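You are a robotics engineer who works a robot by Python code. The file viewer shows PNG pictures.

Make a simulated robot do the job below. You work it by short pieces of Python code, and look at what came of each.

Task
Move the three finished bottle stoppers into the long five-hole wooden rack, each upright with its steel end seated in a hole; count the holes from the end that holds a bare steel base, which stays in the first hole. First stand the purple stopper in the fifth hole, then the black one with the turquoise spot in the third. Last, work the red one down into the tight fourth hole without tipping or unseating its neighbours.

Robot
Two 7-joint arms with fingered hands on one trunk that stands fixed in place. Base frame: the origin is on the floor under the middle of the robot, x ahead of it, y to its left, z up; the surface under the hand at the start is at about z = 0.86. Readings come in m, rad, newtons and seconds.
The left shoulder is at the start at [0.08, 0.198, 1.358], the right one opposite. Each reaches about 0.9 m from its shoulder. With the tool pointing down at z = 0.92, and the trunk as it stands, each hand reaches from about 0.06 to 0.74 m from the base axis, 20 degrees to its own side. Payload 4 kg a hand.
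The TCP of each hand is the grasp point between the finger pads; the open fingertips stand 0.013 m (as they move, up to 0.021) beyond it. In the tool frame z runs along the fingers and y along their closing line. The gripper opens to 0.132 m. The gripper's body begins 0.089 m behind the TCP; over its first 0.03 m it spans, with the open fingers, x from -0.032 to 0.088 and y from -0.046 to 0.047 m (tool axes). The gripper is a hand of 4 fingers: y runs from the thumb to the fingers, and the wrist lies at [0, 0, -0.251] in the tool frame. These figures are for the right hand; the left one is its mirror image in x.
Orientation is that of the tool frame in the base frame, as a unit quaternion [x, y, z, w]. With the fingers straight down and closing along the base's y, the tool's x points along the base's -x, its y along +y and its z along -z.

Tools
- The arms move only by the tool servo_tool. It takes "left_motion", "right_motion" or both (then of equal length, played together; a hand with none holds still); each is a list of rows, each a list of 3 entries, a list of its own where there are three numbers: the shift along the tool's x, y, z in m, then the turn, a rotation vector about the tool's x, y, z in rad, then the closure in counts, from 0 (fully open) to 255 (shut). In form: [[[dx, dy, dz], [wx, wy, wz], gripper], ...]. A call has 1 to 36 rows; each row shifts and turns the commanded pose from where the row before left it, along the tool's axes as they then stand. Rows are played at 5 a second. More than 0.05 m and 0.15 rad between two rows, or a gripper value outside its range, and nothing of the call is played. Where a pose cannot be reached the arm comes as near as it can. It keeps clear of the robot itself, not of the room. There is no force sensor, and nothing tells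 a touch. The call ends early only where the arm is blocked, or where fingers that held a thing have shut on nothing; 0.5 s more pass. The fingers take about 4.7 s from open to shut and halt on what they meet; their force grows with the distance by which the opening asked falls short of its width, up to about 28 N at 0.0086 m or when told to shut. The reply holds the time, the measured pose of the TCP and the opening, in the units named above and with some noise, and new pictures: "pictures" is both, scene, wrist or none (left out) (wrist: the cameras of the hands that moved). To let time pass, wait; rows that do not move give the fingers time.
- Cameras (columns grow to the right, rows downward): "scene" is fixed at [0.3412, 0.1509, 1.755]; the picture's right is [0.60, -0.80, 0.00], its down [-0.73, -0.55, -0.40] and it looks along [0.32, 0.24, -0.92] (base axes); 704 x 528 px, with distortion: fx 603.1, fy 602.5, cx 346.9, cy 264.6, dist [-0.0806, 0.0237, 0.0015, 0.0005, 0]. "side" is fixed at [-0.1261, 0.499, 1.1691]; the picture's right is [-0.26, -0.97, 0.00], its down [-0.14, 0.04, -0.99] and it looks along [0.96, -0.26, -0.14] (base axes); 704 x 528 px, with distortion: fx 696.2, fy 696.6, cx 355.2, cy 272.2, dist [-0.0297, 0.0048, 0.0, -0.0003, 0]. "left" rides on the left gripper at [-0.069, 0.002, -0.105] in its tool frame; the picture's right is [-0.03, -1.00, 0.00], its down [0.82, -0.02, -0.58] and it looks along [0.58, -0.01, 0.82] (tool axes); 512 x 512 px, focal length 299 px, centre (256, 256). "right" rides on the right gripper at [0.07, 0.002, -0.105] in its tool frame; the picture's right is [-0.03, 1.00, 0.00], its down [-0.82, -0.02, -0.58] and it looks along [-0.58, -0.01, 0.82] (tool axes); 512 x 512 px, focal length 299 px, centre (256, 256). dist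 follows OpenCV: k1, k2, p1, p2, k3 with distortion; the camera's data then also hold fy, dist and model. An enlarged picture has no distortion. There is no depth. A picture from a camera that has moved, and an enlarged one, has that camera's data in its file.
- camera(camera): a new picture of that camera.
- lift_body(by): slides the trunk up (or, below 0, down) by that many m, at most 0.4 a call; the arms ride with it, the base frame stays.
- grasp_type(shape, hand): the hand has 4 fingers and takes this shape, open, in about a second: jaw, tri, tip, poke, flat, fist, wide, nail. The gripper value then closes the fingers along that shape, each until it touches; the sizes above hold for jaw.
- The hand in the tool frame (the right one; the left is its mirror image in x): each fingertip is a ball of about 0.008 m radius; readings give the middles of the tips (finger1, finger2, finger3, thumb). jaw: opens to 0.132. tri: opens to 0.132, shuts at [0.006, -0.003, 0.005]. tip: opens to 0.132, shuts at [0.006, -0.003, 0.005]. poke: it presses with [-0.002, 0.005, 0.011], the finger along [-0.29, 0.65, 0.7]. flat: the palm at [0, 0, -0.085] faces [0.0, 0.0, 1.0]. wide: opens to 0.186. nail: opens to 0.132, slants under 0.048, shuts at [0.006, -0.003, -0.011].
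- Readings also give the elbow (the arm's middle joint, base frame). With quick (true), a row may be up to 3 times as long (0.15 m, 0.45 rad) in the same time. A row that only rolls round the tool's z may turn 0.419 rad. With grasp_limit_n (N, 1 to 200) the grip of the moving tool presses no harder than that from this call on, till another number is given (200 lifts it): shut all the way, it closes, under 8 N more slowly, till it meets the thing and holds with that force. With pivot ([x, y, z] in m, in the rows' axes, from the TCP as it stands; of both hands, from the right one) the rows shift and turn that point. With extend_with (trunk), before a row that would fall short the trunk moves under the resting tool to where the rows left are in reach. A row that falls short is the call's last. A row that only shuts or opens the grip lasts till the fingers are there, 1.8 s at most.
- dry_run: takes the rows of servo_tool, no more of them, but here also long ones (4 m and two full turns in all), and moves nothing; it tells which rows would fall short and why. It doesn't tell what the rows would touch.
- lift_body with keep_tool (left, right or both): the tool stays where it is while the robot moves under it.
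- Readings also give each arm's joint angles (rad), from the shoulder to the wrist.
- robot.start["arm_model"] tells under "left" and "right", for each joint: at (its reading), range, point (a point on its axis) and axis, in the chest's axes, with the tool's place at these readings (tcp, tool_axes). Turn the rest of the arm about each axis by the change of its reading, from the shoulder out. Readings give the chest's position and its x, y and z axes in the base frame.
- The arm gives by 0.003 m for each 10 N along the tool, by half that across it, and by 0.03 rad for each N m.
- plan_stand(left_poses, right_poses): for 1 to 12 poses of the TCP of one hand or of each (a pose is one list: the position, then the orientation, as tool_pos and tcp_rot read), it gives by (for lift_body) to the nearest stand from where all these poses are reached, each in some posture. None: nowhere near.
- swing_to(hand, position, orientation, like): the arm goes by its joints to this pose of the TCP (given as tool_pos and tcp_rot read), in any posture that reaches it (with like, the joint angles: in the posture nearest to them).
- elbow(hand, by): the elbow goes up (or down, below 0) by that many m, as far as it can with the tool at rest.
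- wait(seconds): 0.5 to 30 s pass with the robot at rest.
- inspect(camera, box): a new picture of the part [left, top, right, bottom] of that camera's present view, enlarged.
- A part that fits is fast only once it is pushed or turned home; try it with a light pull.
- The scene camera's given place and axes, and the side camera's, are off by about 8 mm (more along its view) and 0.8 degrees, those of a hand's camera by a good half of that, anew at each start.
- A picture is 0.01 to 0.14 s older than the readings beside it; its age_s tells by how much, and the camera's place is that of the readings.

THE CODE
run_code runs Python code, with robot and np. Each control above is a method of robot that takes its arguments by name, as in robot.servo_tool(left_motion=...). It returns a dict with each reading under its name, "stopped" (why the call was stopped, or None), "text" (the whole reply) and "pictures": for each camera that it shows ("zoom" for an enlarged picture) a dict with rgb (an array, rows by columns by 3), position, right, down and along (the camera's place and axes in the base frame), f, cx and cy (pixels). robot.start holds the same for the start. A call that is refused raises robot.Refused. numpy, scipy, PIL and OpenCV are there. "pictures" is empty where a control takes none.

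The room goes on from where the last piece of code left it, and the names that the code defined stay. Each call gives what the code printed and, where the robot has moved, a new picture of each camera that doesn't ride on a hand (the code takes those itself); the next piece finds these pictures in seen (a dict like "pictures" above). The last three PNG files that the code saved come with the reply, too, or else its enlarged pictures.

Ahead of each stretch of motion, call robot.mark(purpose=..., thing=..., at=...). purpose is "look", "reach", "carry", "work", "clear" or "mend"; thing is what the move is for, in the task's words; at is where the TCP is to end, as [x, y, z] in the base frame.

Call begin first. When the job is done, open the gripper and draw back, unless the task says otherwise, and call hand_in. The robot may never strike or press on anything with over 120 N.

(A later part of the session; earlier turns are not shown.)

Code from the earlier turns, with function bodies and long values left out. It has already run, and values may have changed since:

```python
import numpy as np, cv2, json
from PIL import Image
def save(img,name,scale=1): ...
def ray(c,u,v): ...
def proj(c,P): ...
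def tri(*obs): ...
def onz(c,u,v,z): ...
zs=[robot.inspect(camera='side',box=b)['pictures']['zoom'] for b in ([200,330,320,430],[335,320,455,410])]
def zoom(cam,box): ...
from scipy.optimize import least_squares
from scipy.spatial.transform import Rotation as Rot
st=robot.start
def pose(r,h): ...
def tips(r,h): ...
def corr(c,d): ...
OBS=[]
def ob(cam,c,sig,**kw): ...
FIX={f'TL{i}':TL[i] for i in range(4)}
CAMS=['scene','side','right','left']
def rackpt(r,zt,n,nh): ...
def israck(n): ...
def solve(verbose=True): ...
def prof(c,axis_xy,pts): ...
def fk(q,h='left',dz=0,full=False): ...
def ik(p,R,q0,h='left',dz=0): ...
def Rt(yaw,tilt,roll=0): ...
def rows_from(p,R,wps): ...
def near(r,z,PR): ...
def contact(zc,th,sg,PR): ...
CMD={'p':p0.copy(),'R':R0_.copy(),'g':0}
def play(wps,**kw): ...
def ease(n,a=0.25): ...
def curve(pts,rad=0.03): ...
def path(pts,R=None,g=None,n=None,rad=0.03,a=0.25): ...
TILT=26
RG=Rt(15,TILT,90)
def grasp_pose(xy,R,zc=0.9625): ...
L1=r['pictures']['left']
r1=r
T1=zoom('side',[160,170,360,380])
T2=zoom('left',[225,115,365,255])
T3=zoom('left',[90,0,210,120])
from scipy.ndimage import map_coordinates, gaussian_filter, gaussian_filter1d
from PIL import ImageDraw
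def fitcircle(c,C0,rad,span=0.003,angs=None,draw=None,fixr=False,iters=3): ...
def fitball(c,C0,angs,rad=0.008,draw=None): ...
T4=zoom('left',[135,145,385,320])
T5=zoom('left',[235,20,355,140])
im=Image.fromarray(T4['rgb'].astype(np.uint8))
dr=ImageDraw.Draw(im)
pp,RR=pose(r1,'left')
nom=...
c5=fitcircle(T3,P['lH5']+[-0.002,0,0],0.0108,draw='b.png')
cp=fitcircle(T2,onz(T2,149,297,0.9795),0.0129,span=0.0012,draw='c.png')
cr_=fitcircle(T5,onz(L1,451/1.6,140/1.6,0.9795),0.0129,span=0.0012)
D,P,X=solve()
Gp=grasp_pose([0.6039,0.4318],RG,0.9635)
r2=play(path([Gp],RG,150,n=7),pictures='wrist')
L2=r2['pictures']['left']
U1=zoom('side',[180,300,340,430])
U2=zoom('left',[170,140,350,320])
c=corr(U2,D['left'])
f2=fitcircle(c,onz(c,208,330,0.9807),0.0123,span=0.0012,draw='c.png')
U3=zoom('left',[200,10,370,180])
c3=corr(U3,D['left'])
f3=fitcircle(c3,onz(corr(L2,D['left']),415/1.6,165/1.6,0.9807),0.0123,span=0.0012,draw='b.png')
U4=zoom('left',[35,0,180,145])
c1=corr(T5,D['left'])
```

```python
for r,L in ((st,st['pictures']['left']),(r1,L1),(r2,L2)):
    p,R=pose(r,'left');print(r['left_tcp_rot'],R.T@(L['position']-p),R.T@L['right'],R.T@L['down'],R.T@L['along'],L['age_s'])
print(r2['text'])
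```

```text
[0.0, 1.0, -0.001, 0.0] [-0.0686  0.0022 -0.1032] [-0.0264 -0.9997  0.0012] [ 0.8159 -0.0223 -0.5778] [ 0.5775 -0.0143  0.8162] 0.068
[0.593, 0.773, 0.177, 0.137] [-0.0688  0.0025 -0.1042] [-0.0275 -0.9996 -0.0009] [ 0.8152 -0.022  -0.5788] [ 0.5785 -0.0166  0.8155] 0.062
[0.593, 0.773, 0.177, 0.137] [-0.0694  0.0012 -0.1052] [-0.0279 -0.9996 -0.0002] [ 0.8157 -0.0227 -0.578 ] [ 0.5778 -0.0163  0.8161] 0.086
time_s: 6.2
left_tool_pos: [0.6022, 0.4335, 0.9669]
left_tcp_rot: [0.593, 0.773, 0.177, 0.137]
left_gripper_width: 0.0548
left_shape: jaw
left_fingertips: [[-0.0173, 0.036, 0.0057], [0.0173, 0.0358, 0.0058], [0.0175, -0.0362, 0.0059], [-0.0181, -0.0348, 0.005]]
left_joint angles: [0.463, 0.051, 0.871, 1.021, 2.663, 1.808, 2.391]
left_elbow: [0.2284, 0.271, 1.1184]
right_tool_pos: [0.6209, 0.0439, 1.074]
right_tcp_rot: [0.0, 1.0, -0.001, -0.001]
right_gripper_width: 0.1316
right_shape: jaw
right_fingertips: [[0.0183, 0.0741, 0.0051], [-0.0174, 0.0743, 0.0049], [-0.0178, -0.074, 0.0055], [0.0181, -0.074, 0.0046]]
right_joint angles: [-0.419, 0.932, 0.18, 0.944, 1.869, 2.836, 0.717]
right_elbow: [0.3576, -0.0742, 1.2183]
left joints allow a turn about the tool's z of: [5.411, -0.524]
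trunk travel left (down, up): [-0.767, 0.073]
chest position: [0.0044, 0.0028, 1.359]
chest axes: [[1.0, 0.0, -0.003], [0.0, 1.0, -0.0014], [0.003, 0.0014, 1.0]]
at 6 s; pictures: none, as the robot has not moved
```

```python
CAMOFF=np.array([-0.069,0.002,-0.1045])
M_=np.array([[-0.0273,-0.9996,0.0],[0.8156,-0.0223,-0.5782],[0.5779,-0.0157,0.8159]]).T
U_,_,V_=np.linalg.svd(M_);CAMROT=U_@V_
POSES={}
def addpose(name,r,L):
    Mc=np.stack([L['right'],L['down'],L['along']],1);p,R=pose(r,'left')
    R=Rot.from_matrix([R,Mc@CAMROT.T]).mean().as_matrix()
    POSES[name]=((p+L['position']-R@CAMOFF)/2,R)
def handcam(c,p,R,d):
    o=dict(c);o['position']=p+R@CAMOFF;o['right'],o['down'],o['along']=(R@CAMROT).T
    return corr(o,d)
addpose('p1',r1,L1);addpose('p2',r2,L2)
OBS=[(('p1' if o[0]=='left' else o[0]),)+o[1:] for o in OBS if not (o[0]=='side' and o[2]=='lBRt')]
TOOLPT={f'A{i}':('p1',np.array(v)) for i,v in enumerate(([-0.018,0.0375,0.005],[0.018,0.0375,0.005],[0.018,-0.0375,0.005],[-0.018,-0.0375,0.005]))}
for i in range(4): FIX.pop(f'A{i}',None)
def solve(verbose=True):
    pn=list(POSES);free=sorted({o[2] for o in OBS if not israck(o[2]) and o[2] not in FIX and o[2] not in TOOLPT})
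    x0=np.r_[X[:39],np.zeros(6*len(pn))];k=len(x0)
    for n in free: x0=np.r_[x0,tri(*[(o[1],o[3],o[4]) for o in OBS if o[2]==n])[0]]
    def ps(x,n):
        i=39+6*pn.index(n);return POSES[n][0]+x[i:i+3],Rot.from_rotvec(x[i+3:i+6]).as_matrix()@POSES[n][1]
    def pt(x,n):
        if n in FIX: return FIX[n]
        if n in TOOLPT: p,R=ps(x,TOOLPT[n][0]);return p+R@TOOLPT[n][1]
        if israck(n): return rackpt(x[25:32],x[24],n[1:],4) if n[0]=='s' else rackpt(x[32:39],x[24],n[1:],5)
        i=k+3*free.index(n);return x[i:i+3]
    pri=np.r_[[.005,.005,.008,.009,.009,.009]*2,[.003,.003,.004,.005,.005,.005]*2]
    pp=np.tile([.0008]*3+[.0015]*3,len(pn))
    def res(x):
        r=[];cache={}
        for cam,c,n,u,v,s in OBS:
            if id(c) not in cache:
                cache[id(c)]=handcam(c,*ps(x,cam),x[18:24]) if cam in POSES else corr(c,x[CAMS.index(cam)*6:][:6])
            r.extend((proj(cache[id(c)],pt(x,n))-[u,v])/s)
        return np.r_[r,x[:24]/pri,x[39:k]/pp]
    so=least_squares(res,x0,loss='soft_l1',x_scale=0.01,max_nfev=25);x=so.x;r=res(x)
    if verbose:
        for i,o in enumerate(OBS):
            if np.hypot(*r[2*i:2*i+2])>2: print('out',o[0],o[2],r[2*i:2*i+2]*o[5])
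        print('rms',np.sqrt(np.mean(r**2)));print(x[:24].reshape(4,6));print('zt',x[24],x[25:32],x[32:39]);print(x[39:k].reshape(-1,6))
    D={c:x[6*i:6*i+6] for i,c in enumerate(CAMS)}
    P={n:pt(x,n) for n in free+[f'sH{i}' for i in range(1,5)]+[f'lH{i}' for i in range(1,6)]+[a+b+c+d for a in 'sl' for b in 'FB' for c in 'LR' for d in 'tb']}
    return D,P,x,{n:ps(x,n) for n in pn}
ob('p2',U2,1.2,ptop=tuple(proj(c,f2[0])));ob('p2',U3,1.5,rtop=tuple(proj(c3,f3[0])))
ob('p2',U4,1.5,lFLt=(343,245),lBLt=(66,183));ob('p2',U2,2,sFLt=(503,308))
c4=corr(U4,D['left']);f4=fitcircle(c4,P['lH5']+[-0.006,0,0],0.0106,draw='a.png',fixr=True);print(f4)
D,P,X,PS=solve()
for n in ('ptop','rtop','ktop','sH1','sH3','sH4','lH3','lH4','lH5'): print(n,P[n])
print('now',PS['p2'][0],'want',grasp_pose(P['ptop'][:2],RG,P['ptop'][2]-0.017))
```

```text
(array([0.7702, 0.3868, 0.901 ]), 0.0106, 2.3858732374070976e-05)
out scene brown [-2.1873 -2.1637]
out p1 lFLb [-5.3632  3.4581]
rms 0.5312802435544276
[[ 0.0044 -0.0036  0.011   0.0021 -0.0028 -0.0059]
 [ 0.0017  0.0023 -0.0081 -0.0029  0.0056  0.0089]
 [ 0.     -0.0055 -0.0082  0.004  -0.0006  0.0004]
 [-0.0004  0.0006 -0.0032 -0.0044 -0.0012  0.0038]]
zt 0.8617393915418353 [0.6167 0.3511 0.1635 0.2259 0.069  0.039  0.0544] [0.7925 0.2686 0.1624 0.3011 0.0697 0.0385 0.06  ]
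[[-0.0004  0.001  -0.0006  0.0006 -0.0005 -0.0001]
 [ 0.0009 -0.0001  0.0007 -0.0001  0.0007 -0.0001]]
ptop [0.6037 0.4327 0.9805]
rtop [0.6125 0.3788 0.9807]
ktop [0.6306 0.2701 0.9806]
sH1 [0.63   0.2706 0.9007]
sH3 [0.6123 0.3779 0.9007]
sH4 [0.6034 0.4316 0.9007]
lH3 [0.7925 0.2686 0.9003]
lH4 [0.7828 0.3278 0.9003]
lH5 [0.7731 0.3871 0.9003]
now [0.6026 0.433  0.9677] want [0.6033 0.4326 0.9689]
at 6 s; pictures: a.png
```

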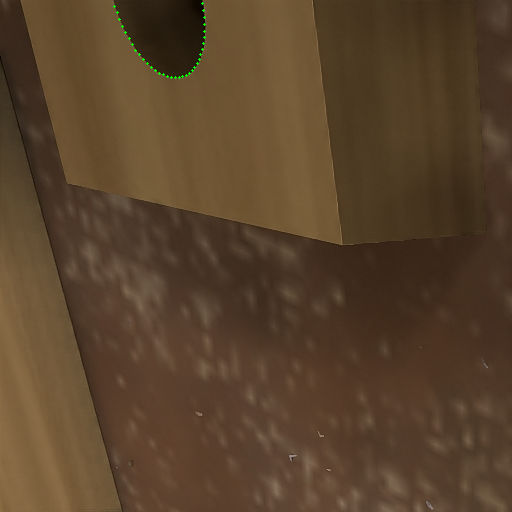

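```python
CMD['p']=PS['p2'][0].copy()
Gp=grasp_pose(P['ptop'][:2],RG,P['ptop'][2]-0.017)
r3=play([(Gp,RG,162),(Gp,RG,255)],grasp_limit_n=14,pictures='wrist')
L3=r3['pictures']['left']
V1=zoom('side',[180,300,340,430]);V2=zoom('left',[170,140,350,320])
```

```text
t 8.7 stopped None pos [0.605  0.4328 0.9701] err mm [1.6851 0.1746 1.2393] rot err deg [-0.0835  0.0182  0.1608]
 width 0.0243 tips [[-0.0179, 0.0187, 0.0039], [0.0178, 0.0185, 0.0042], [0.0181, -0.0191, 0.0052], [-0.019, -0.018, 0.0055]] q [0.461, 0.049, 0.874, 1.026, 2.662, 1.812, 2.391] chest [0.0051, 0.0029, 1.3584]
at 9 s; pictures: scene, side, 053_zoom.png, 054_zoom.png
```

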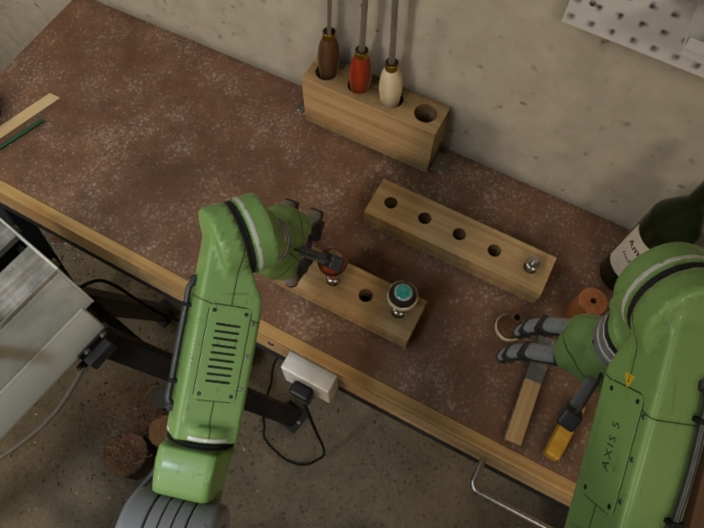

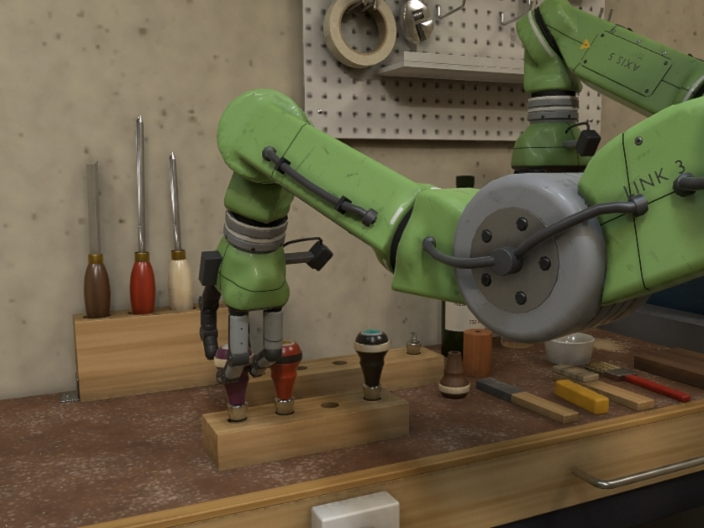

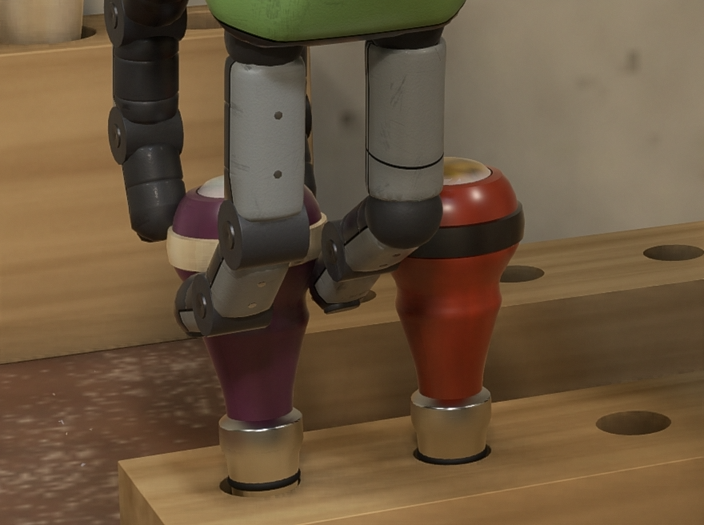

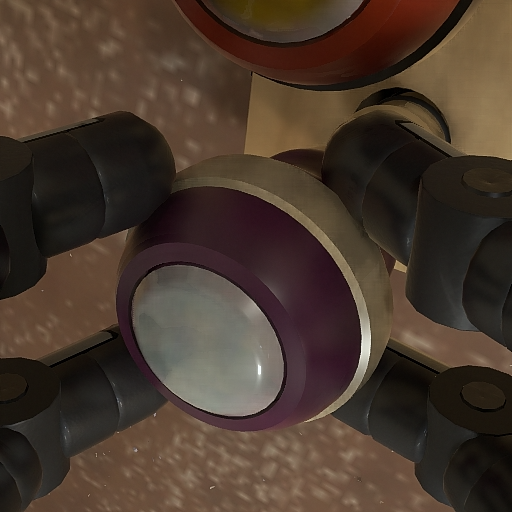

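```python
def projn(c,Pn):
    d=Pn-c['position'];z=d@c['along'];return np.stack([c['cx']+c['f']*(d@c['right'])/z,c['cy']+c.get('fy',c['f'])*(d@c['down'])/z],-1)
def frame(x):
    a=np.array([x[3],x[4],1.]);a/=np.linalg.norm(a);e1=np.array([1.,0,0])-a*a[0];e1/=np.linalg.norm(e1);return a,e1,np.cross(a,e1)
def featpts(x,c,f,dims):
    a,e1,e2=frame(x)
    if f[0]=='c':
        r,h=dims[f[1]];an=np.radians(np.array(list(f[2]),float))
        F=lambda an:x[:3]-a*h+r*(np.outer(np.cos(an),e1)+np.outer(np.sin(an),e2))
        return projn(c,F(an)),projn(c,F(an+0.01))
    (r0,h0),(r1_,h1)=dims[f[1]],dims[f[2]];t=np.linspace(0,1,f[4])
    def F(t):
        Cc=x[:3]-np.outer(h0+(h1-h0)*t,a);s=np.cross(Cc-c['position'],a);s/=np.linalg.norm(s,axis=1)[:,None]
        return Cc+f[3]*s*(r0+(r1_-r0)*t)[:,None]
    return projn(c,F(t)),projn(c,F(t+0.01))
def fitstop(views,x0,dims,freed=(),spans=(10,6,4,3),draw=(),prior=None):
    x=np.array(x0,float);dims={k:list(v) for k,v in dims.items()}
    imgs=[np.sqrt(gaussian_filter(np.asarray(c['rgb']).astype(float),(0.8,0.8,0))) for c,_ in views]
    def unpack(y):
        d={k:list(v) for k,v in dims.items()}
        for (k,i),v in zip(freed,y[5:]): d[k][i]=v
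        return y[:5],d
    for sp in spans:
        E=[]
        for (c,fs),img in zip(views,imgs):
            for f in fs:
                u,u2=featpts(x,c,f,dims);t=u2-u;t/=np.linalg.norm(t,axis=1)[:,None];n=np.stack([-t[:,1],t[:,0]],1)
                s=np.arange(-sp,sp+.01,0.25);q=u[:,None]+s[None,:,None]*n[:,None]
                v=np.stack([map_coordinates(img[...,k],[q[...,1],q[...,0]],order=1,mode='nearest') for k in range(3)],-1)
                g=np.linalg.norm(gaussian_filter1d(v,2,axis=1,order=1),axis=-1);j=g.argmax(1)
                E.append((c,f,u+s[j][:,None]*n,n,np.minimum(1,g.max(1)/0.1)))
        def res(y):
            xx,d=unpack(y)
            r=np.concatenate([((featpts(xx,c,f,d)[0]-e)*n).sum(1)*w for c,f,e,n,w in E])
            r=np.sign(r)*np.sqrt(np.log1p((r/0.8)**2))
            return r if prior is None else np.r_[r,(xx-prior[0])/prior[1]]
        so=least_squares(res,np.r_[x,[dims[k][i] for k,i in freed]],x_scale=0.002);x,dims=unpack(so.x)
    for (c,fs),nm in zip(views,draw):
        im=Image.fromarray(np.asarray(c['rgb']).astype(np.uint8));dr=ImageDraw.Draw(im)
        for f in fs:
            for u,v in featpts(x,c,f,dims)[0]: dr.ellipse([u-1,v-1,u+1,v+1],fill=(0,255,0))
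        im.save(nm)
    print('cap',x[:3],'top leans deg (x,y)',np.degrees(x[3:5]),'med',np.median(np.abs(so.fun)).round(2))
    return x,dims
DIM=dict(cap=(0.0123,0),bt=(0.0208,0.0107),bb=(0.0215,0.0185),c1=(0.0138,0.042),c2=(0.0094,0.0605),s1=(0.0114,0.068),s2=(0.0099,0.077),ring=(0.0098,0.0783))
hU2=handcam(U2,*PS['p2'],D['left']);hT2=handcam(T2,*PS['p1'],D['left']);sz=corr(zs[0],D['side'])
HF=[('c','cap',range(0,360,6)),('c','bt',range(170,320,4)),('c','bb',range(180,310,4))]
SF=[('l','c1','c2',1,14),('l','c1','c2',-1,14),('l','s1','s2',1,10),('l','s1','s2',-1,10),('c','ring',range(115,240,8))]
SB=[('c','bt',range(110,245,6)),('c','bb',range(110,245,6))]
xa,DIM=fitstop([(hU2,HF),(sz,SF+SB)],np.r_[P['ptop'],0,0.01],DIM,freed=[('cap',0),('bt',0),('bt',1),('bb',0),('bb',1),('c1',0),('c2',0),('s1',0),('s2',0),('ring',1)],draw=('a.png','b.png'))
print(DIM)
addpose('p3',r3,L3);hV2=handcam(V2,*POSES['p3'],D['left']);sV1=corr(V1,D['side'])
HG=[('c','cap',range(0,360,6)),('c','bt',range(170,295,4)),('c','bb',range(180,200,4)),('c','bb',range(245,290,4))]
xb,_=fitstop([(hV2,HG),(sV1,SF)],np.r_[onz(hV2,209,340,0.982),0,0.05],DIM,draw=('c.png',),spans=(14,10,6,4,3))
print(POSES['p3'][0])
```

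```text
cap [0.6036 0.4325 0.9807] top leans deg (x,y) [ 0.0918 -0.1075] med 0.32
{'cap': [np.float64(0.012395632552363945), 0], 'bt': [np.float64(0.020937897108256505), np.float64(0.009528308322704071)], 'bb': [np.float64(0.020792417426564926), np.float64(0.018599491715332216)], 'c1': [np.float64(0.012939831111583013), 0.042], 'c2': [np.float64(0.008127881447018804), 0.0605], 's1': [np.float64(0.01135070883735097), 0.068], 's2': [np.float64(0.009443358275705065), 0.077], 'ring': [0.0098, np.float64(0.0803873818325892)]}
cap [0.6042 0.4334 0.9828] top leans deg (x,y) [2.8475 1.4223] med 0.55
[0.6038 0.4327 0.9695]
at 9 s; pictures: a.png, b.png, c.png
```

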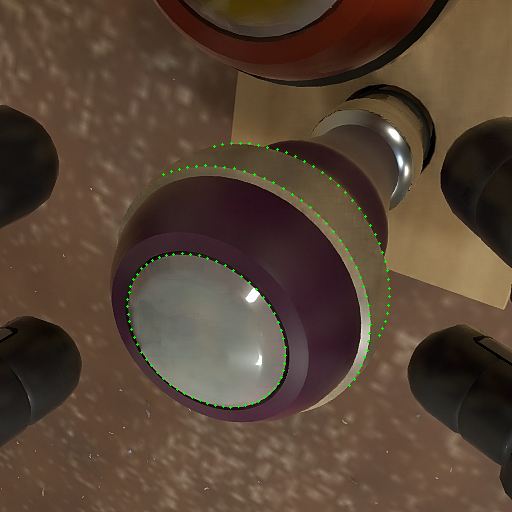

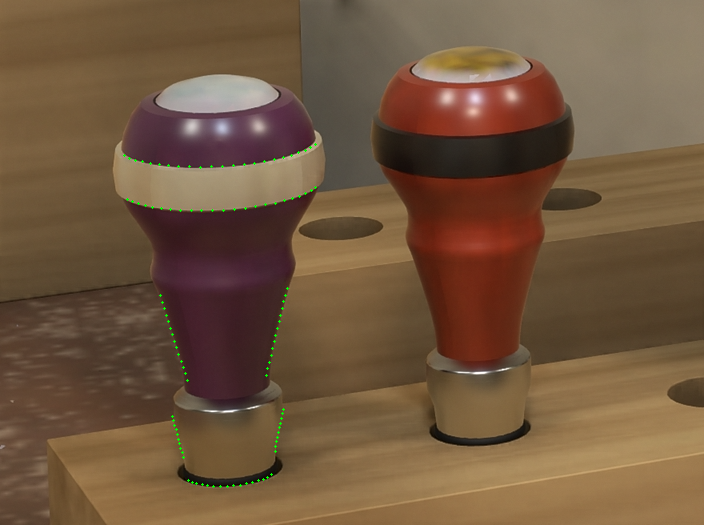

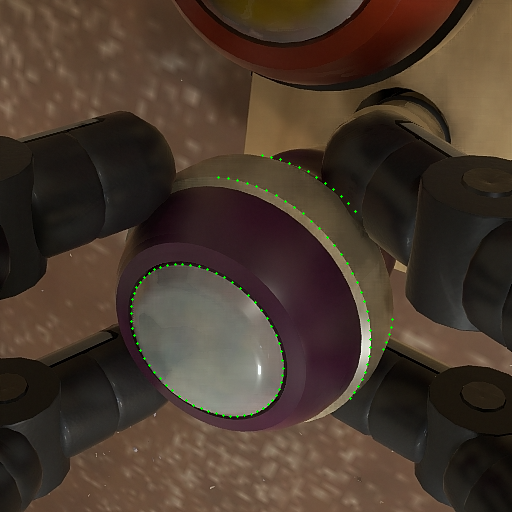

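```python
robot.mark(purpose='carry',thing='purple stopper',at=[float(v) for v in grasp_pose(P['lH5'][:2],RG,0.9635)])
r4=play(path([CMD['p']+[0.002,0.0005,0.02],CMD['p']+[0.003,0.001,0.052]],n=8),pictures='wrist')
L4=r4['pictures']['left'];addpose('p4',r4,L4)
W1=zoom('side',[160,285,340,425]);W2=zoom('left',[170,140,350,320])
```

```text
t 10.8 stopped None pos [0.6069 0.4327 1.0206] err mm [ 0.5851 -0.9254 -0.2607] rot err deg [-0.1563  0.1065  0.0565]
 width 0.0245 tips [[-0.0179, 0.0187, 0.0039], [0.0178, 0.0185, 0.0042], [0.0187, -0.0185, 0.0037], [-0.0195, -0.0167, 0.0034]] q [0.459, 0.068, 0.986, 0.99, 2.594, 1.948, 2.335] chest [0.0054, 0.001, 1.3609]
at 11 s; pictures: scene, side, 057_zoom.png, 058_zoom.png
```

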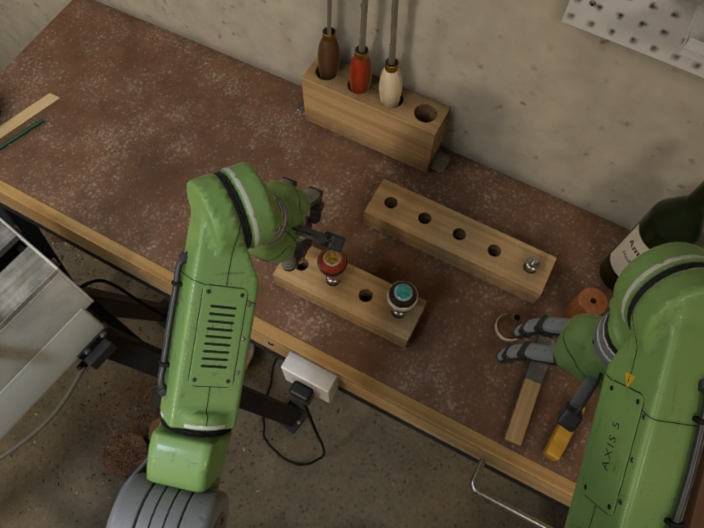

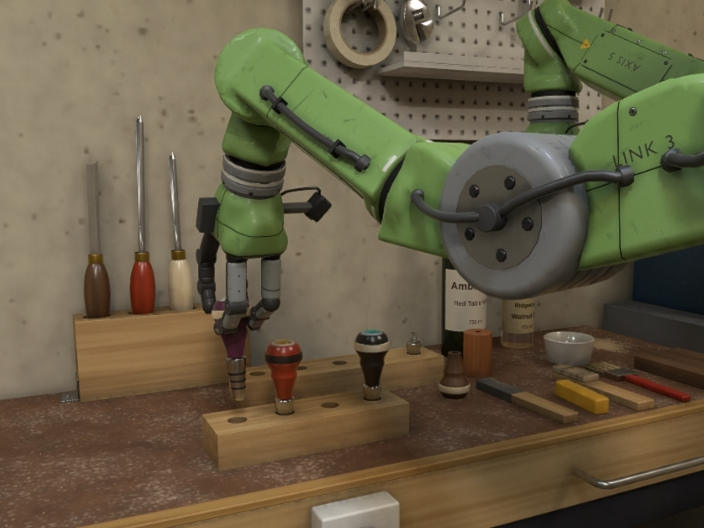

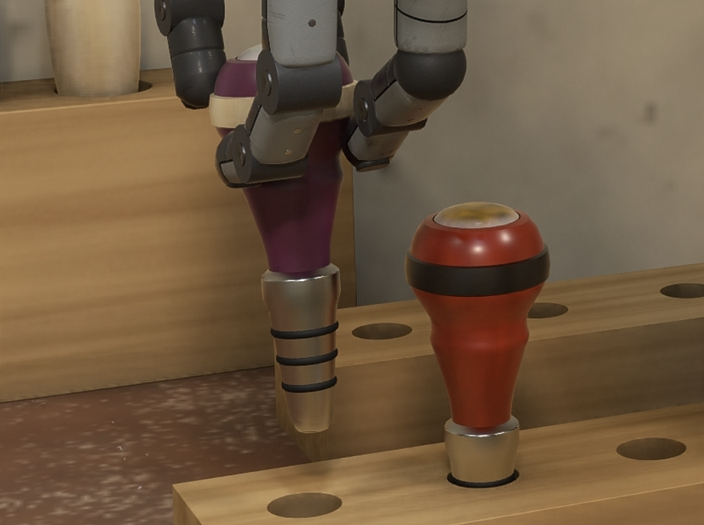

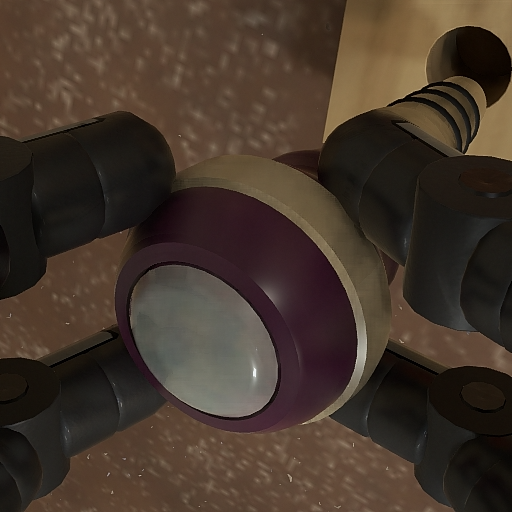

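```python
W3=zoom('side',[180,330,298,418]);W4=zoom('left',[275,135,365,225])
sW=corr(W3,D['side']);hW2=handcam(W2,*POSES['p4'],D['left']);hW4=handcam(W4,*POSES['p4'],D['left'])
xc,_=fitstop([(hW2,HG[:2]),(sW,SF[:4])],np.r_[onz(hW2,204,340,0.982+0.052),0.09,0.03],DIM,draw=('c.png',),spans=(14,10,6,4,3))
save(W3['rgb'],'a.png',1.5);save(W4['rgb'],'b.png',2)
a_=frame(xc)[0]
for h in (0.066,0.08,0.09,0.1,0.11,0.115): print(h,proj(sW,xc[:3]-a_*h)*1.5,proj(hW4,xc[:3]-a_*h)*2)
```

```text
cap [0.6072 0.4336 1.0338] top leans deg (x,y) [4.483  2.0778] med 0.42
0.066 [502.6788 265.8383] [349.7619 733.2318]
0.08 [511.5775 379.708 ] [457.2606 632.3136]
0.09 [517.9179 460.8407] [526.9533 566.8871]
0.1 [524.2451 541.8049] [591.4806 506.3098]
0.11 [530.5591 622.6011] [651.3962 450.0619]
0.115 [533.7113 662.9364] [679.7765 423.4189]
at 11 s; pictures: c.png, a.png, b.png
```

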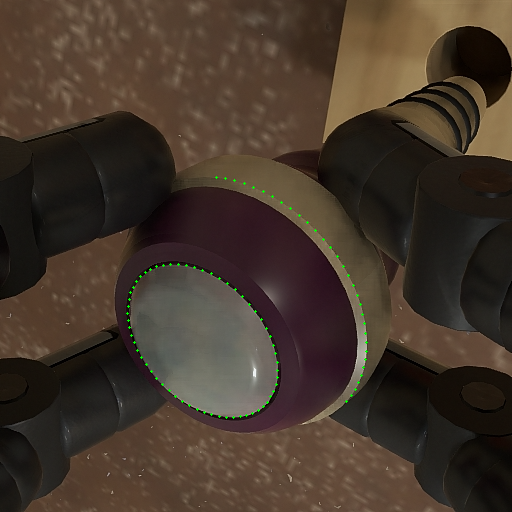

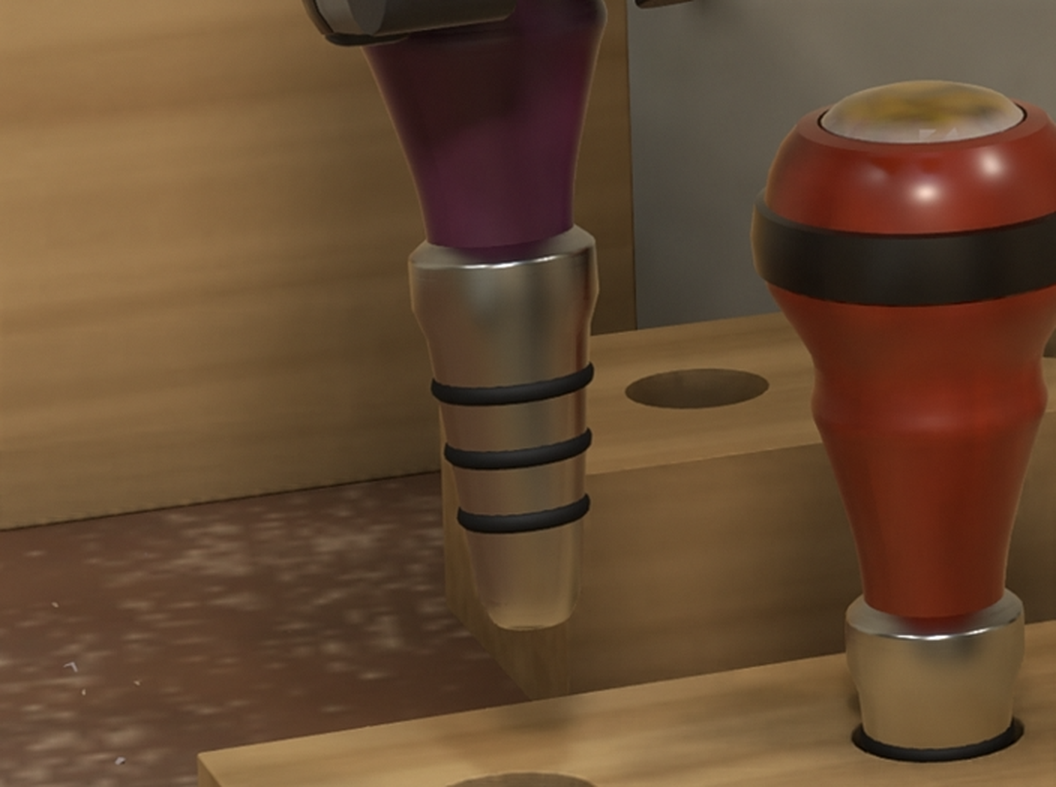

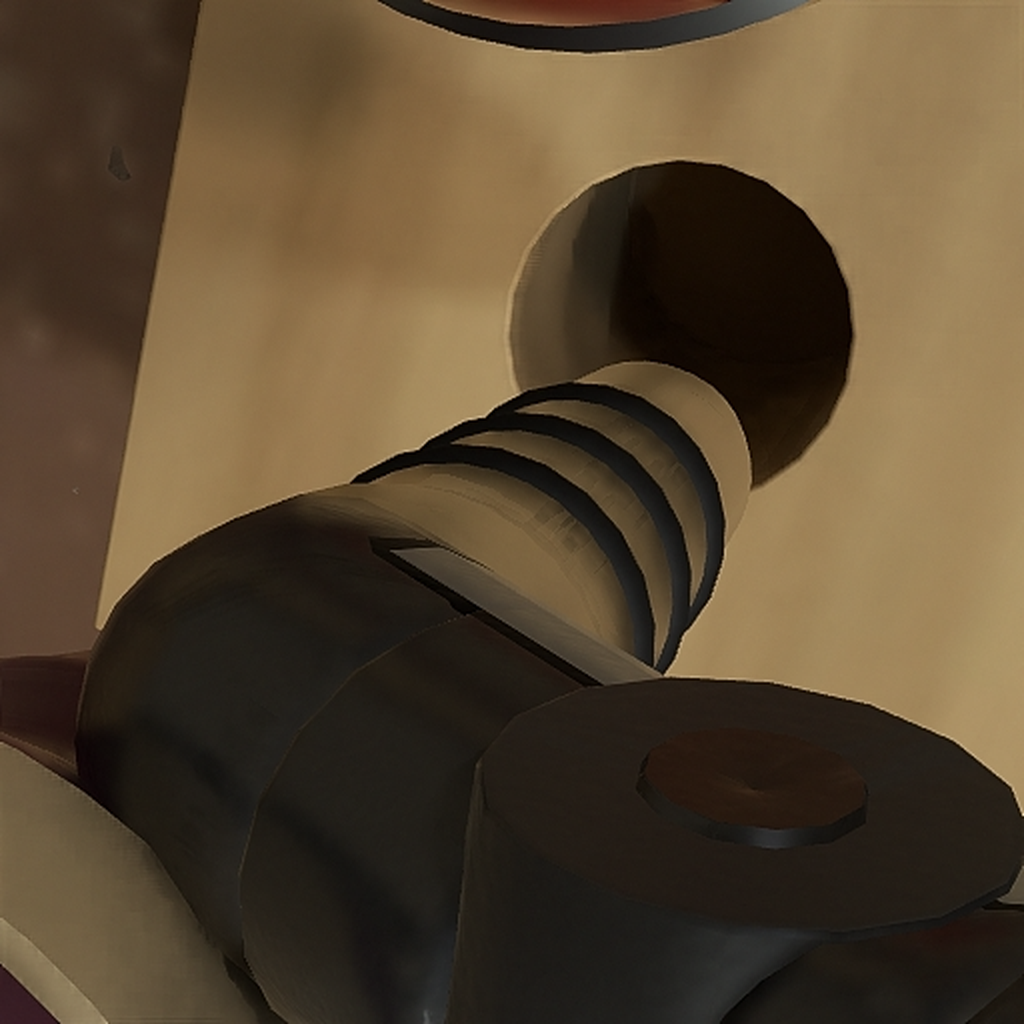

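```python
DIM['tip']=[0.0058,0.108]
TF=[('c','tip',range(165,300,6))]
xc,DIM2=fitstop([(hW2,HG[:2]),(sW,SF[:4]),(hW4,TF)],xc,DIM,freed=[('tip',0),('tip',1)],spans=(8,5,3));print(DIM2['tip']);DIM=DIM2
def inhand(x,pR): return pR[1].T@(x[:3]-pR[0]),pR[1].T@frame(x)[0]
def upright(R,ax):
    a=R@ax;w=np.cross(a,[0,0,1.]);return Rot.from_rotvec(w/np.linalg.norm(w)*np.arcsin(np.linalg.norm(w))).as_matrix()@R
cap_t,ax_t=inhand(xc,POSES['p4']);print(cap_t,ax_t)
CMD['p']=(CMD['p']+POSES['p4'][0])/2
RP=upright(RG,ax_t)
above=P['lH5']+[0,0,0.110+0.009]-RP@cap_t;print(above)
w=path([above+[-0.012,0.003,0.02],above],RP,n=12,rad=0.02)
print(robot.dry_run(left_motion=rows_from(CMD['p'],CMD['R'],w+[(above-[0,0,0.042],RP,255)]))['text'])
r5=play(w,pictures='wrist');L5=r5['pictures']['left'];addpose('p5',r5,L5)
Y1=zoom('side',[205,300,323,388]);Y2=zoom('left',[170,140,350,320]);Y3=zoom('left',[275,135,365,225])
save(L5['rgb'],'l.png',1.6);save(Y1['rgb'],'a.png');save(Y3['rgb'],'b.png',1.5)
```

```text
cap [0.6072 0.4336 1.0338] top leans deg (x,y) [4.7479 2.0553] med 0.36
[np.float64(0.006145185363917026), np.float64(0.1074968890163982)]
[ 0.0005  0.0069 -0.012 ] [ 0.0117  0.5143 -0.8575]
[0.7734 0.3868 1.0054]
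every row is in reach
left fingertips at the last pose, as now bent (base frame): [[0.796, 0.374, 0.97], [0.786, 0.408, 0.971], [0.755, 0.4, 0.951], [0.766, 0.365, 0.952]]
t 13.8 stopped None pos [0.7743 0.3852 1.006 ] err mm [ 0.9166 -1.6103  0.5909] rot err deg [0.1114 0.1921 0.0352]
 width 0.0245 tips [[-0.0179, 0.0187, 0.0039], [0.0178, 0.0185, 0.0042], [0.0187, -0.0185, 0.0037], [-0.0195, -0.0184, 0.0041]] q [0.26, 0.723, 0.443, 0.597, 2.71, 1.447, 2.724] chest [0.0049, 0.0011, 1.3603]
at 14 s; pictures: scene, side, l.png, a.png, b.png
```

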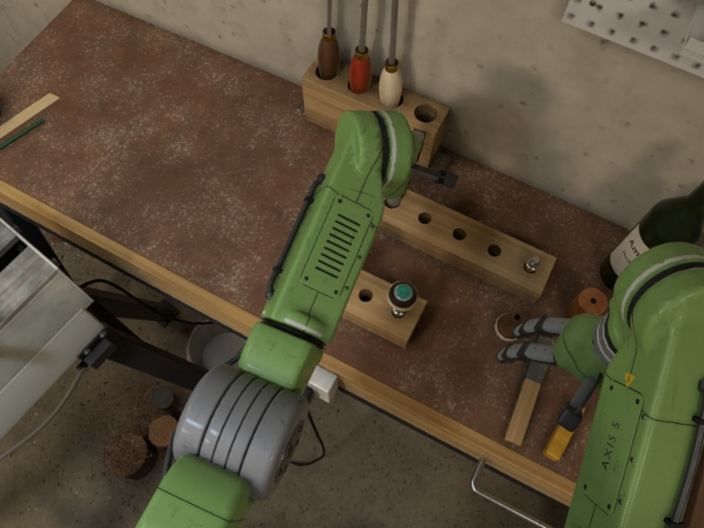

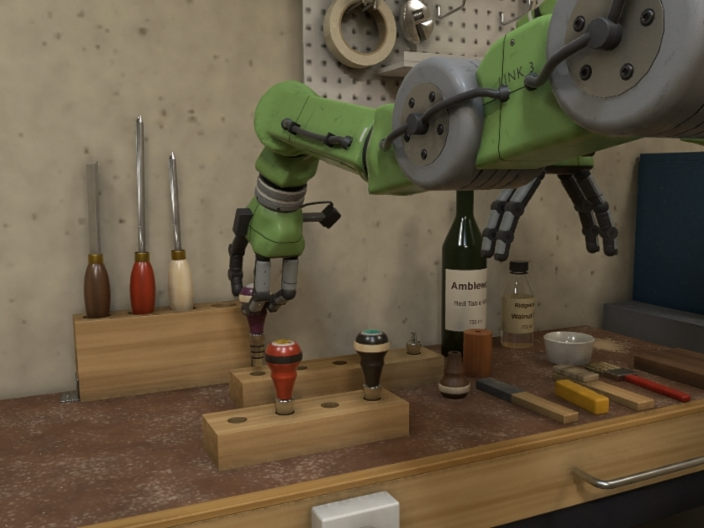

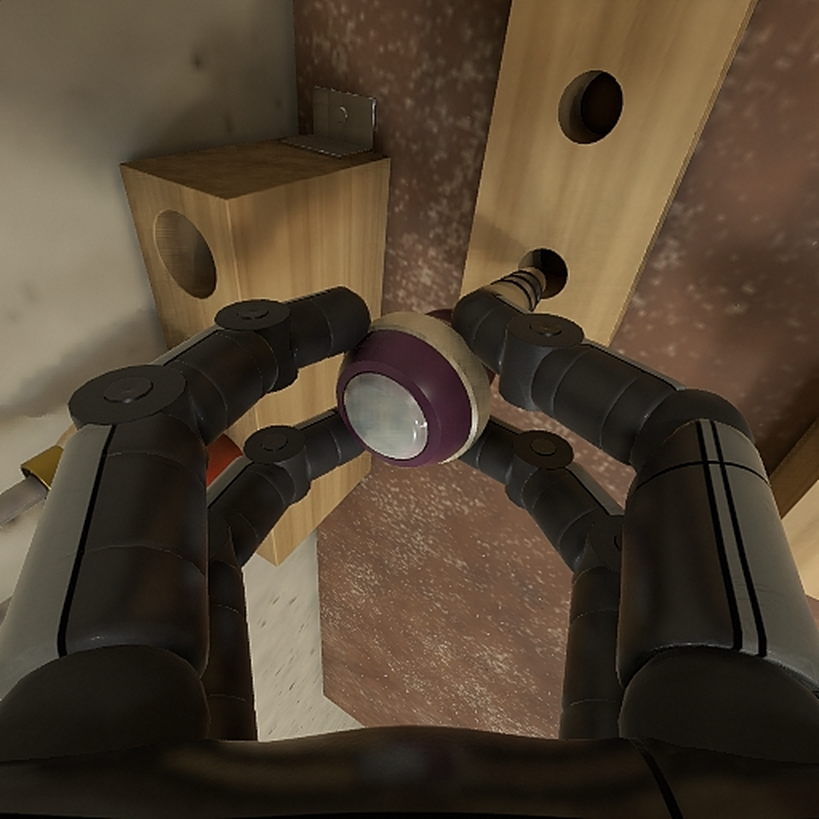

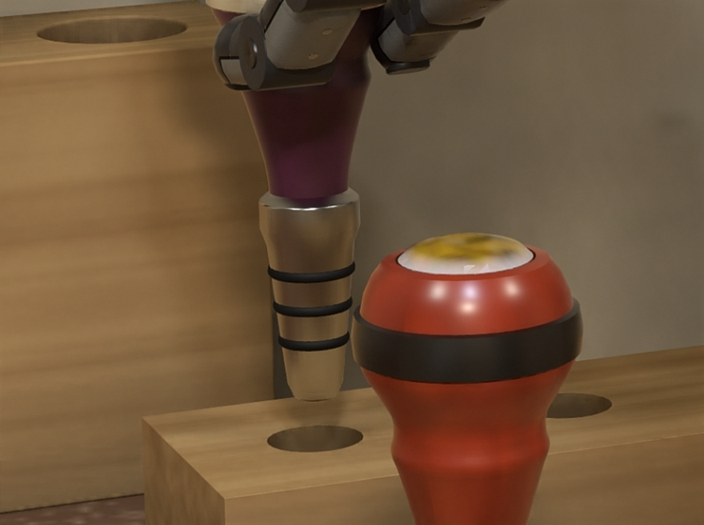

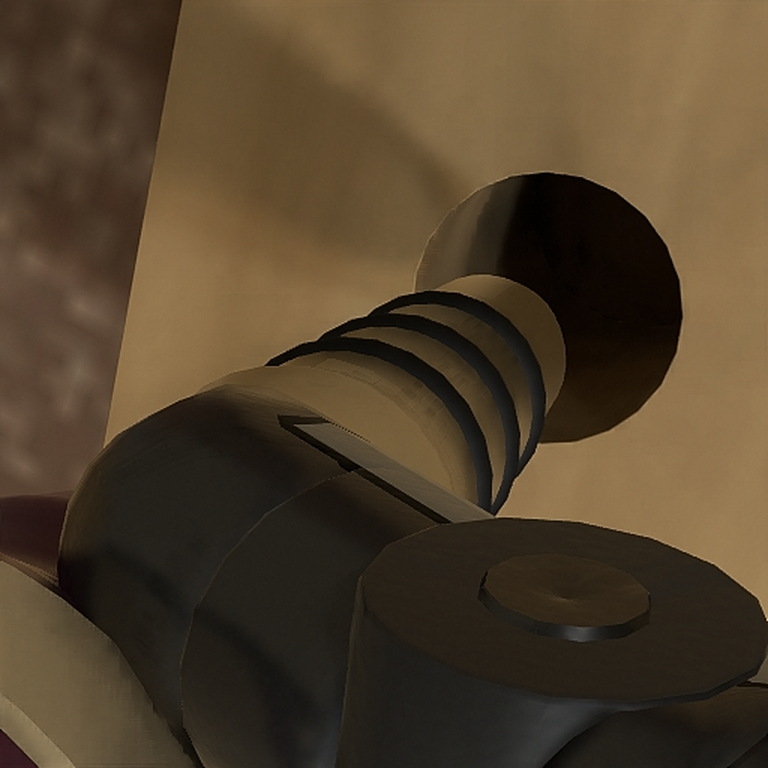

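```python
def guess(pn):
    p,R=POSES[pn];a=R@ax_t;return np.r_[p+R@cap_t,a[:2]/a[2]]
hY2=handcam(Y2,*POSES['p5'],D['left']);hY3=handcam(Y3,*POSES['p5'],D['left']);sY=corr(Y1,D['side'])
xd,_=fitstop([(hY2,HG[:2]),(hY3,TF)],guess('p5'),DIM,spans=(8,5,3),draw=('a.png','b.png'))
print('tip',xd[:3]-frame(xd)[0]*0.11)
h5=fitcircle(hY3,onz(hY3,548/1.5,307/1.5,P['lH5'][2]),0.0107,span=0.002,angs=range(110,350,5));print('hole5',h5)
Y4=zoom('left',[325,20,415,110]);hY4=handcam(Y4,*POSES['p5'],D['left'])
h4=fitcircle(hY4,P['lH4'],0.0107,span=0.003,draw='c.png');print('hole4',h4)
xe,_=fitstop([(hY2,HG[:2]),(hY3,TF),(sY,SF[:4])],xd,DIM,spans=(8,5,3))
print('tip',xe[:3]-frame(xe)[0]*0.11, 'side hole',proj(sY,P['lH5']),proj(sY,xe[:3]-frame(xe)[0]*0.119))
```

```text
cap [0.774  0.3864 1.0198] top leans deg (x,y) [ 0.4275 -0.1005] med 0.31
tip [0.7732 0.3866 0.9098]
hole5 (array([0.7726, 0.3866, 0.9003]), np.float64(0.01076085988321668), 2.9286891205480836e-05)
hole4 (array([0.7825, 0.3274, 0.9003]), np.float64(0.010770059469369004), 2.7932197660307002e-05)
cap [0.7741 0.3865 1.0196] top leans deg (x,y) [ 0.4461 -0.0597] med 0.54
tip [0.7732 0.3867 0.9096] side hole [314.7505 438.0334] [316.3758 436.448 ]
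at 14 s; pictures: a.png, b.png, c.png
```

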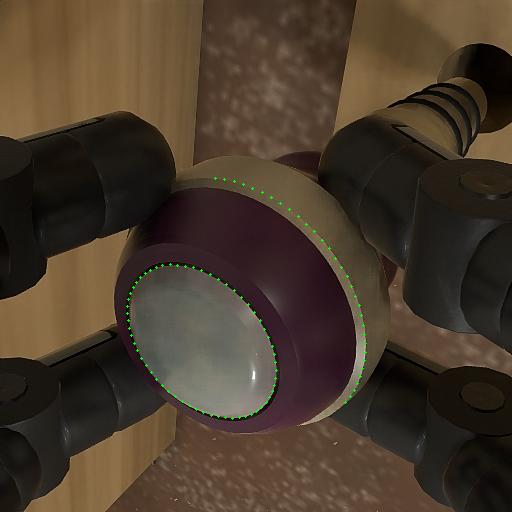

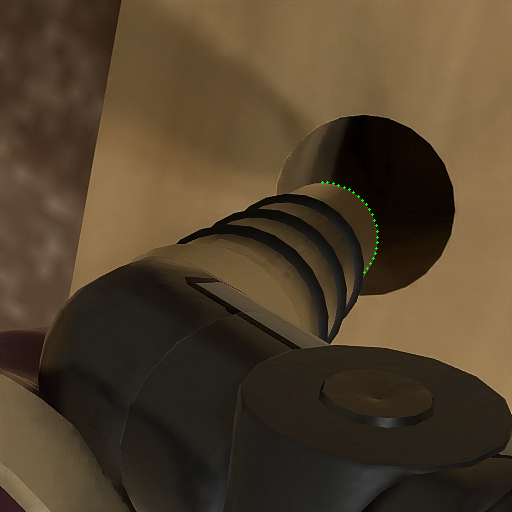

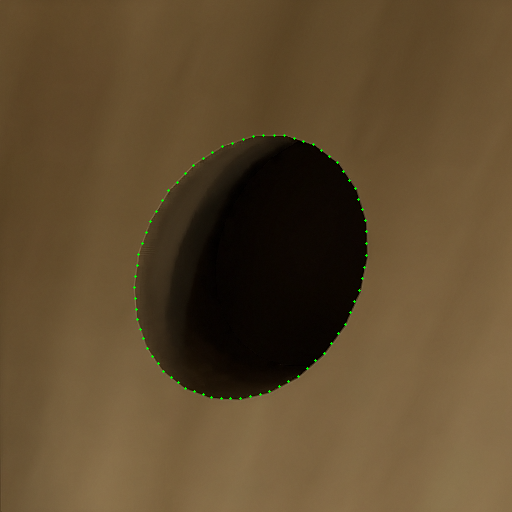

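```python
tgt=CMD['p']+[-0.001,0,-0.040]
r6=play(path([CMD['p']+[-0.001,0,-0.012],tgt],n=8),pictures='wrist');L6=r6['pictures']['left'];addpose('p6',r6,L6)
Z1=zoom('side',[205,300,323,388]);Z2=zoom('left',[170,140,370,340])
xf,_=fitstop([(handcam(Z2,*POSES['p6'],D['left']),HG[:2])],guess('p6'),DIM,spans=(8,5,3));print(inhand(xf,POSES['p6']))
save(Z1['rgb'],'a.png',1.4);save(Z2['rgb'],'b.png',1.4)
```

```text
t 15.9 stopped None pos [0.773  0.3859 0.9664] err mm [ 0.6166 -0.9103  0.9909] rot err deg [ 0.2237  0.1067 -0.0141]
 width 0.0245 tips [[-0.0179, 0.0187, 0.0039], [0.0178, 0.0185, 0.0042], [0.0179, -0.0177, 0.0037], [-0.0195, -0.0184, 0.0041]] q [0.258, 0.719, 0.368, 0.592, 2.749, 1.339, 2.766] chest [0.0047, 0.0012, 1.3603]
cap [0.7722 0.3854 0.9805] top leans deg (x,y) [-0.1789 -0.396 ] med 0.31
(array([ 0.0006,  0.007 , -0.0121]), array([ 0.0093,  0.5093, -0.8605]))
at 16 s; pictures: scene, side, a.png, b.png
```

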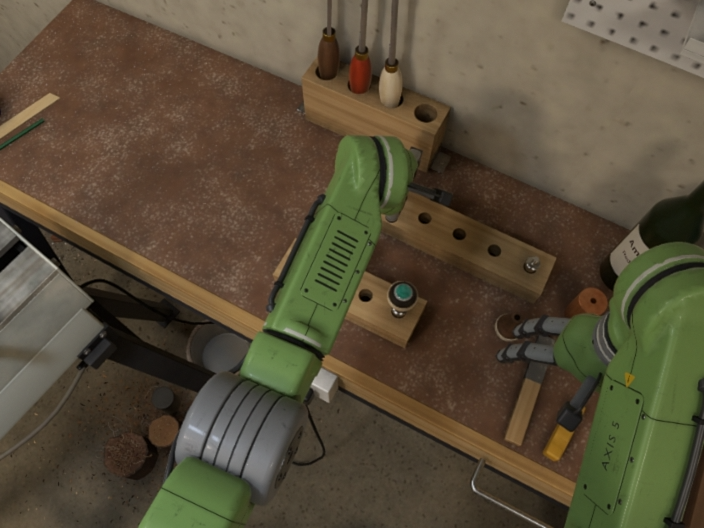

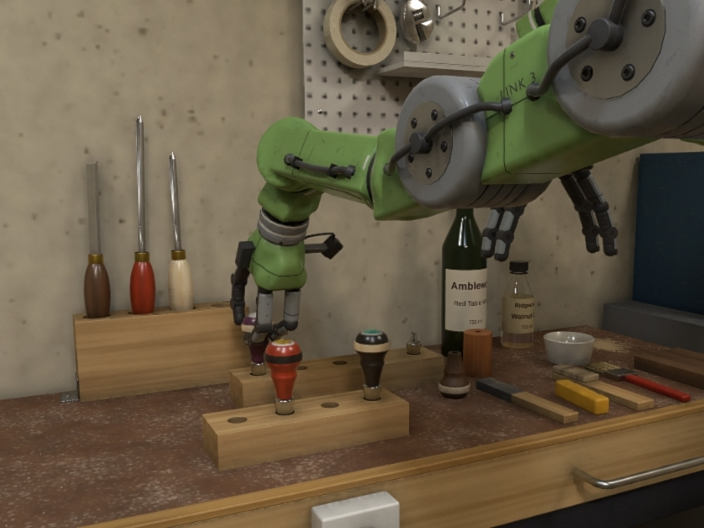

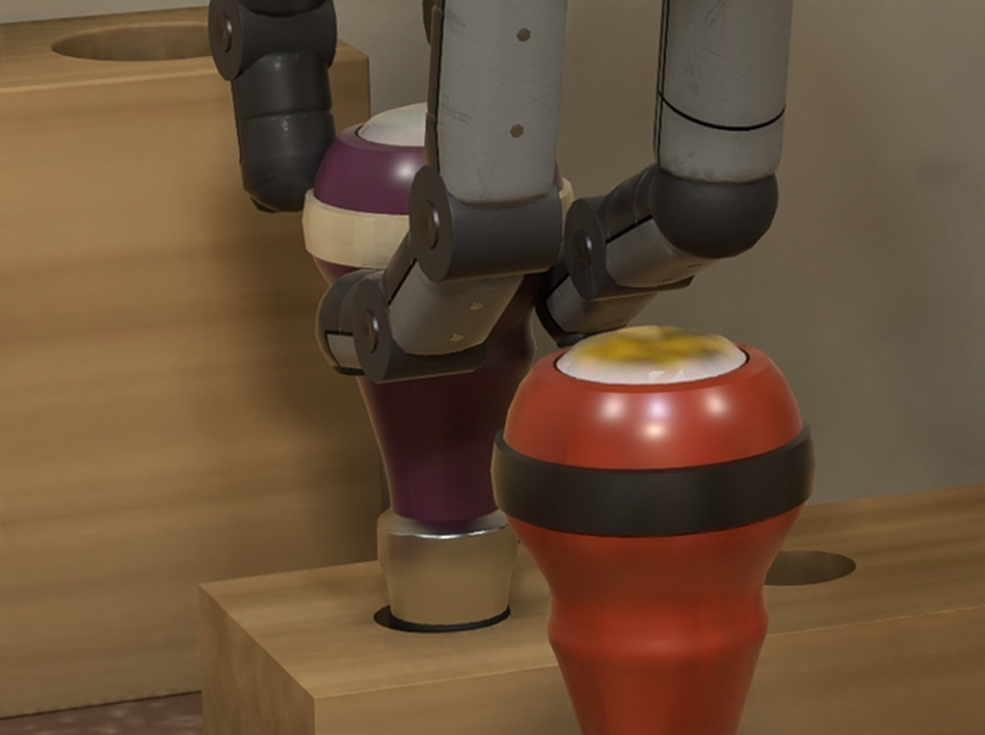

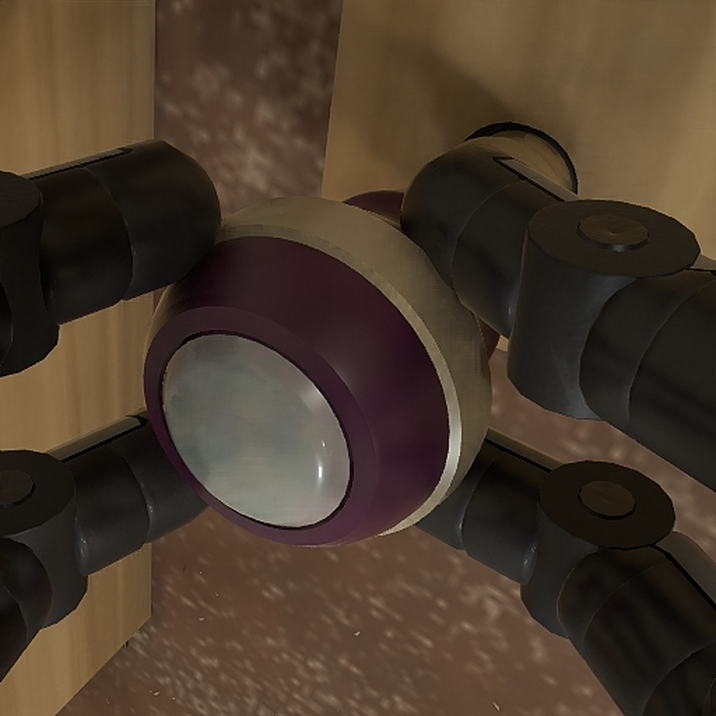

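```python
def grasp_pose(xy,R,zc): return np.r_[xy,zc]+R@np.array([0,0.003,-0.005])
RK=Rt(12,TILT,90)
Gk=grasp_pose(P['ktop'][:2],RK,0.9806-0.0195)
up=CMD['p']+[-0.022,-0.006,0.06]
prek=Gk+np.array([-0.012,-0.003,0.045])
w=path([up+[-0.004,-0.001,0.012],prek+[-0.008,0,0.035],prek],RK,150,n=15,rad=0.035)
w=[(p,R,150) for p,R,g in w]
print(robot.dry_run(left_motion=rows_from(CMD['p'],CMD['R'],w+[(Gk,RK,150)]))['text'])
for p,R,g in w: print(p)
robot.mark(purpose='clear',thing='purple stopper',at=[float(v) for v in up])
r=play([(CMD['p'],CMD['R'],150)],pictures='wrist')
save(zoom('side',[205,300,323,388])['rgb'],'a.png');save(r['pictures']['left']['rgb'],'l.png',1.4)
```

```text
every row is in reach
left fingertips at the last pose, as now bent (base frame): [[0.653, 0.256, 0.972], [0.645, 0.291, 0.972], [0.613, 0.284, 0.956], [0.621, 0.248, 0.955]]
[0.7713 0.3865 0.9684]
[0.7681 0.3856 0.9774]
[0.7627 0.3842 0.9923]
[0.7547 0.3817 1.013 ]
[0.7412 0.3741 1.0309]
[0.7234 0.3606 1.0388]
[0.705  0.3454 1.0403]
[0.6867 0.3301 1.0416]
[0.6683 0.3148 1.0429]
[0.65   0.2995 1.0442]
[0.6316 0.2842 1.0451]
[0.6161 0.27   1.0393]
[0.6163 0.2672 1.0243]
[0.6184 0.2672 1.015 ]
[0.6191 0.2672 1.0119]
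t 17.3 stopped None pos [0.7731 0.3856 0.9659] err mm [ 0.7166 -1.2103  0.4909] rot err deg [0.1114 0.1921 0.0352]
 width 0.0554 tips [[-0.0181, 0.0346, 0.0059], [0.0186, 0.0343, 0.0051], [0.0175, -0.0361, 0.0051], [-0.0175, -0.0345, 0.0051]] q [0.26, 0.723, 0.365, 0.586, 2.751, 1.337, 2.766] chest [0.0046, 0.0009, 1.3603]
at 17 s; pictures: scene, side, a.png, l.png
```

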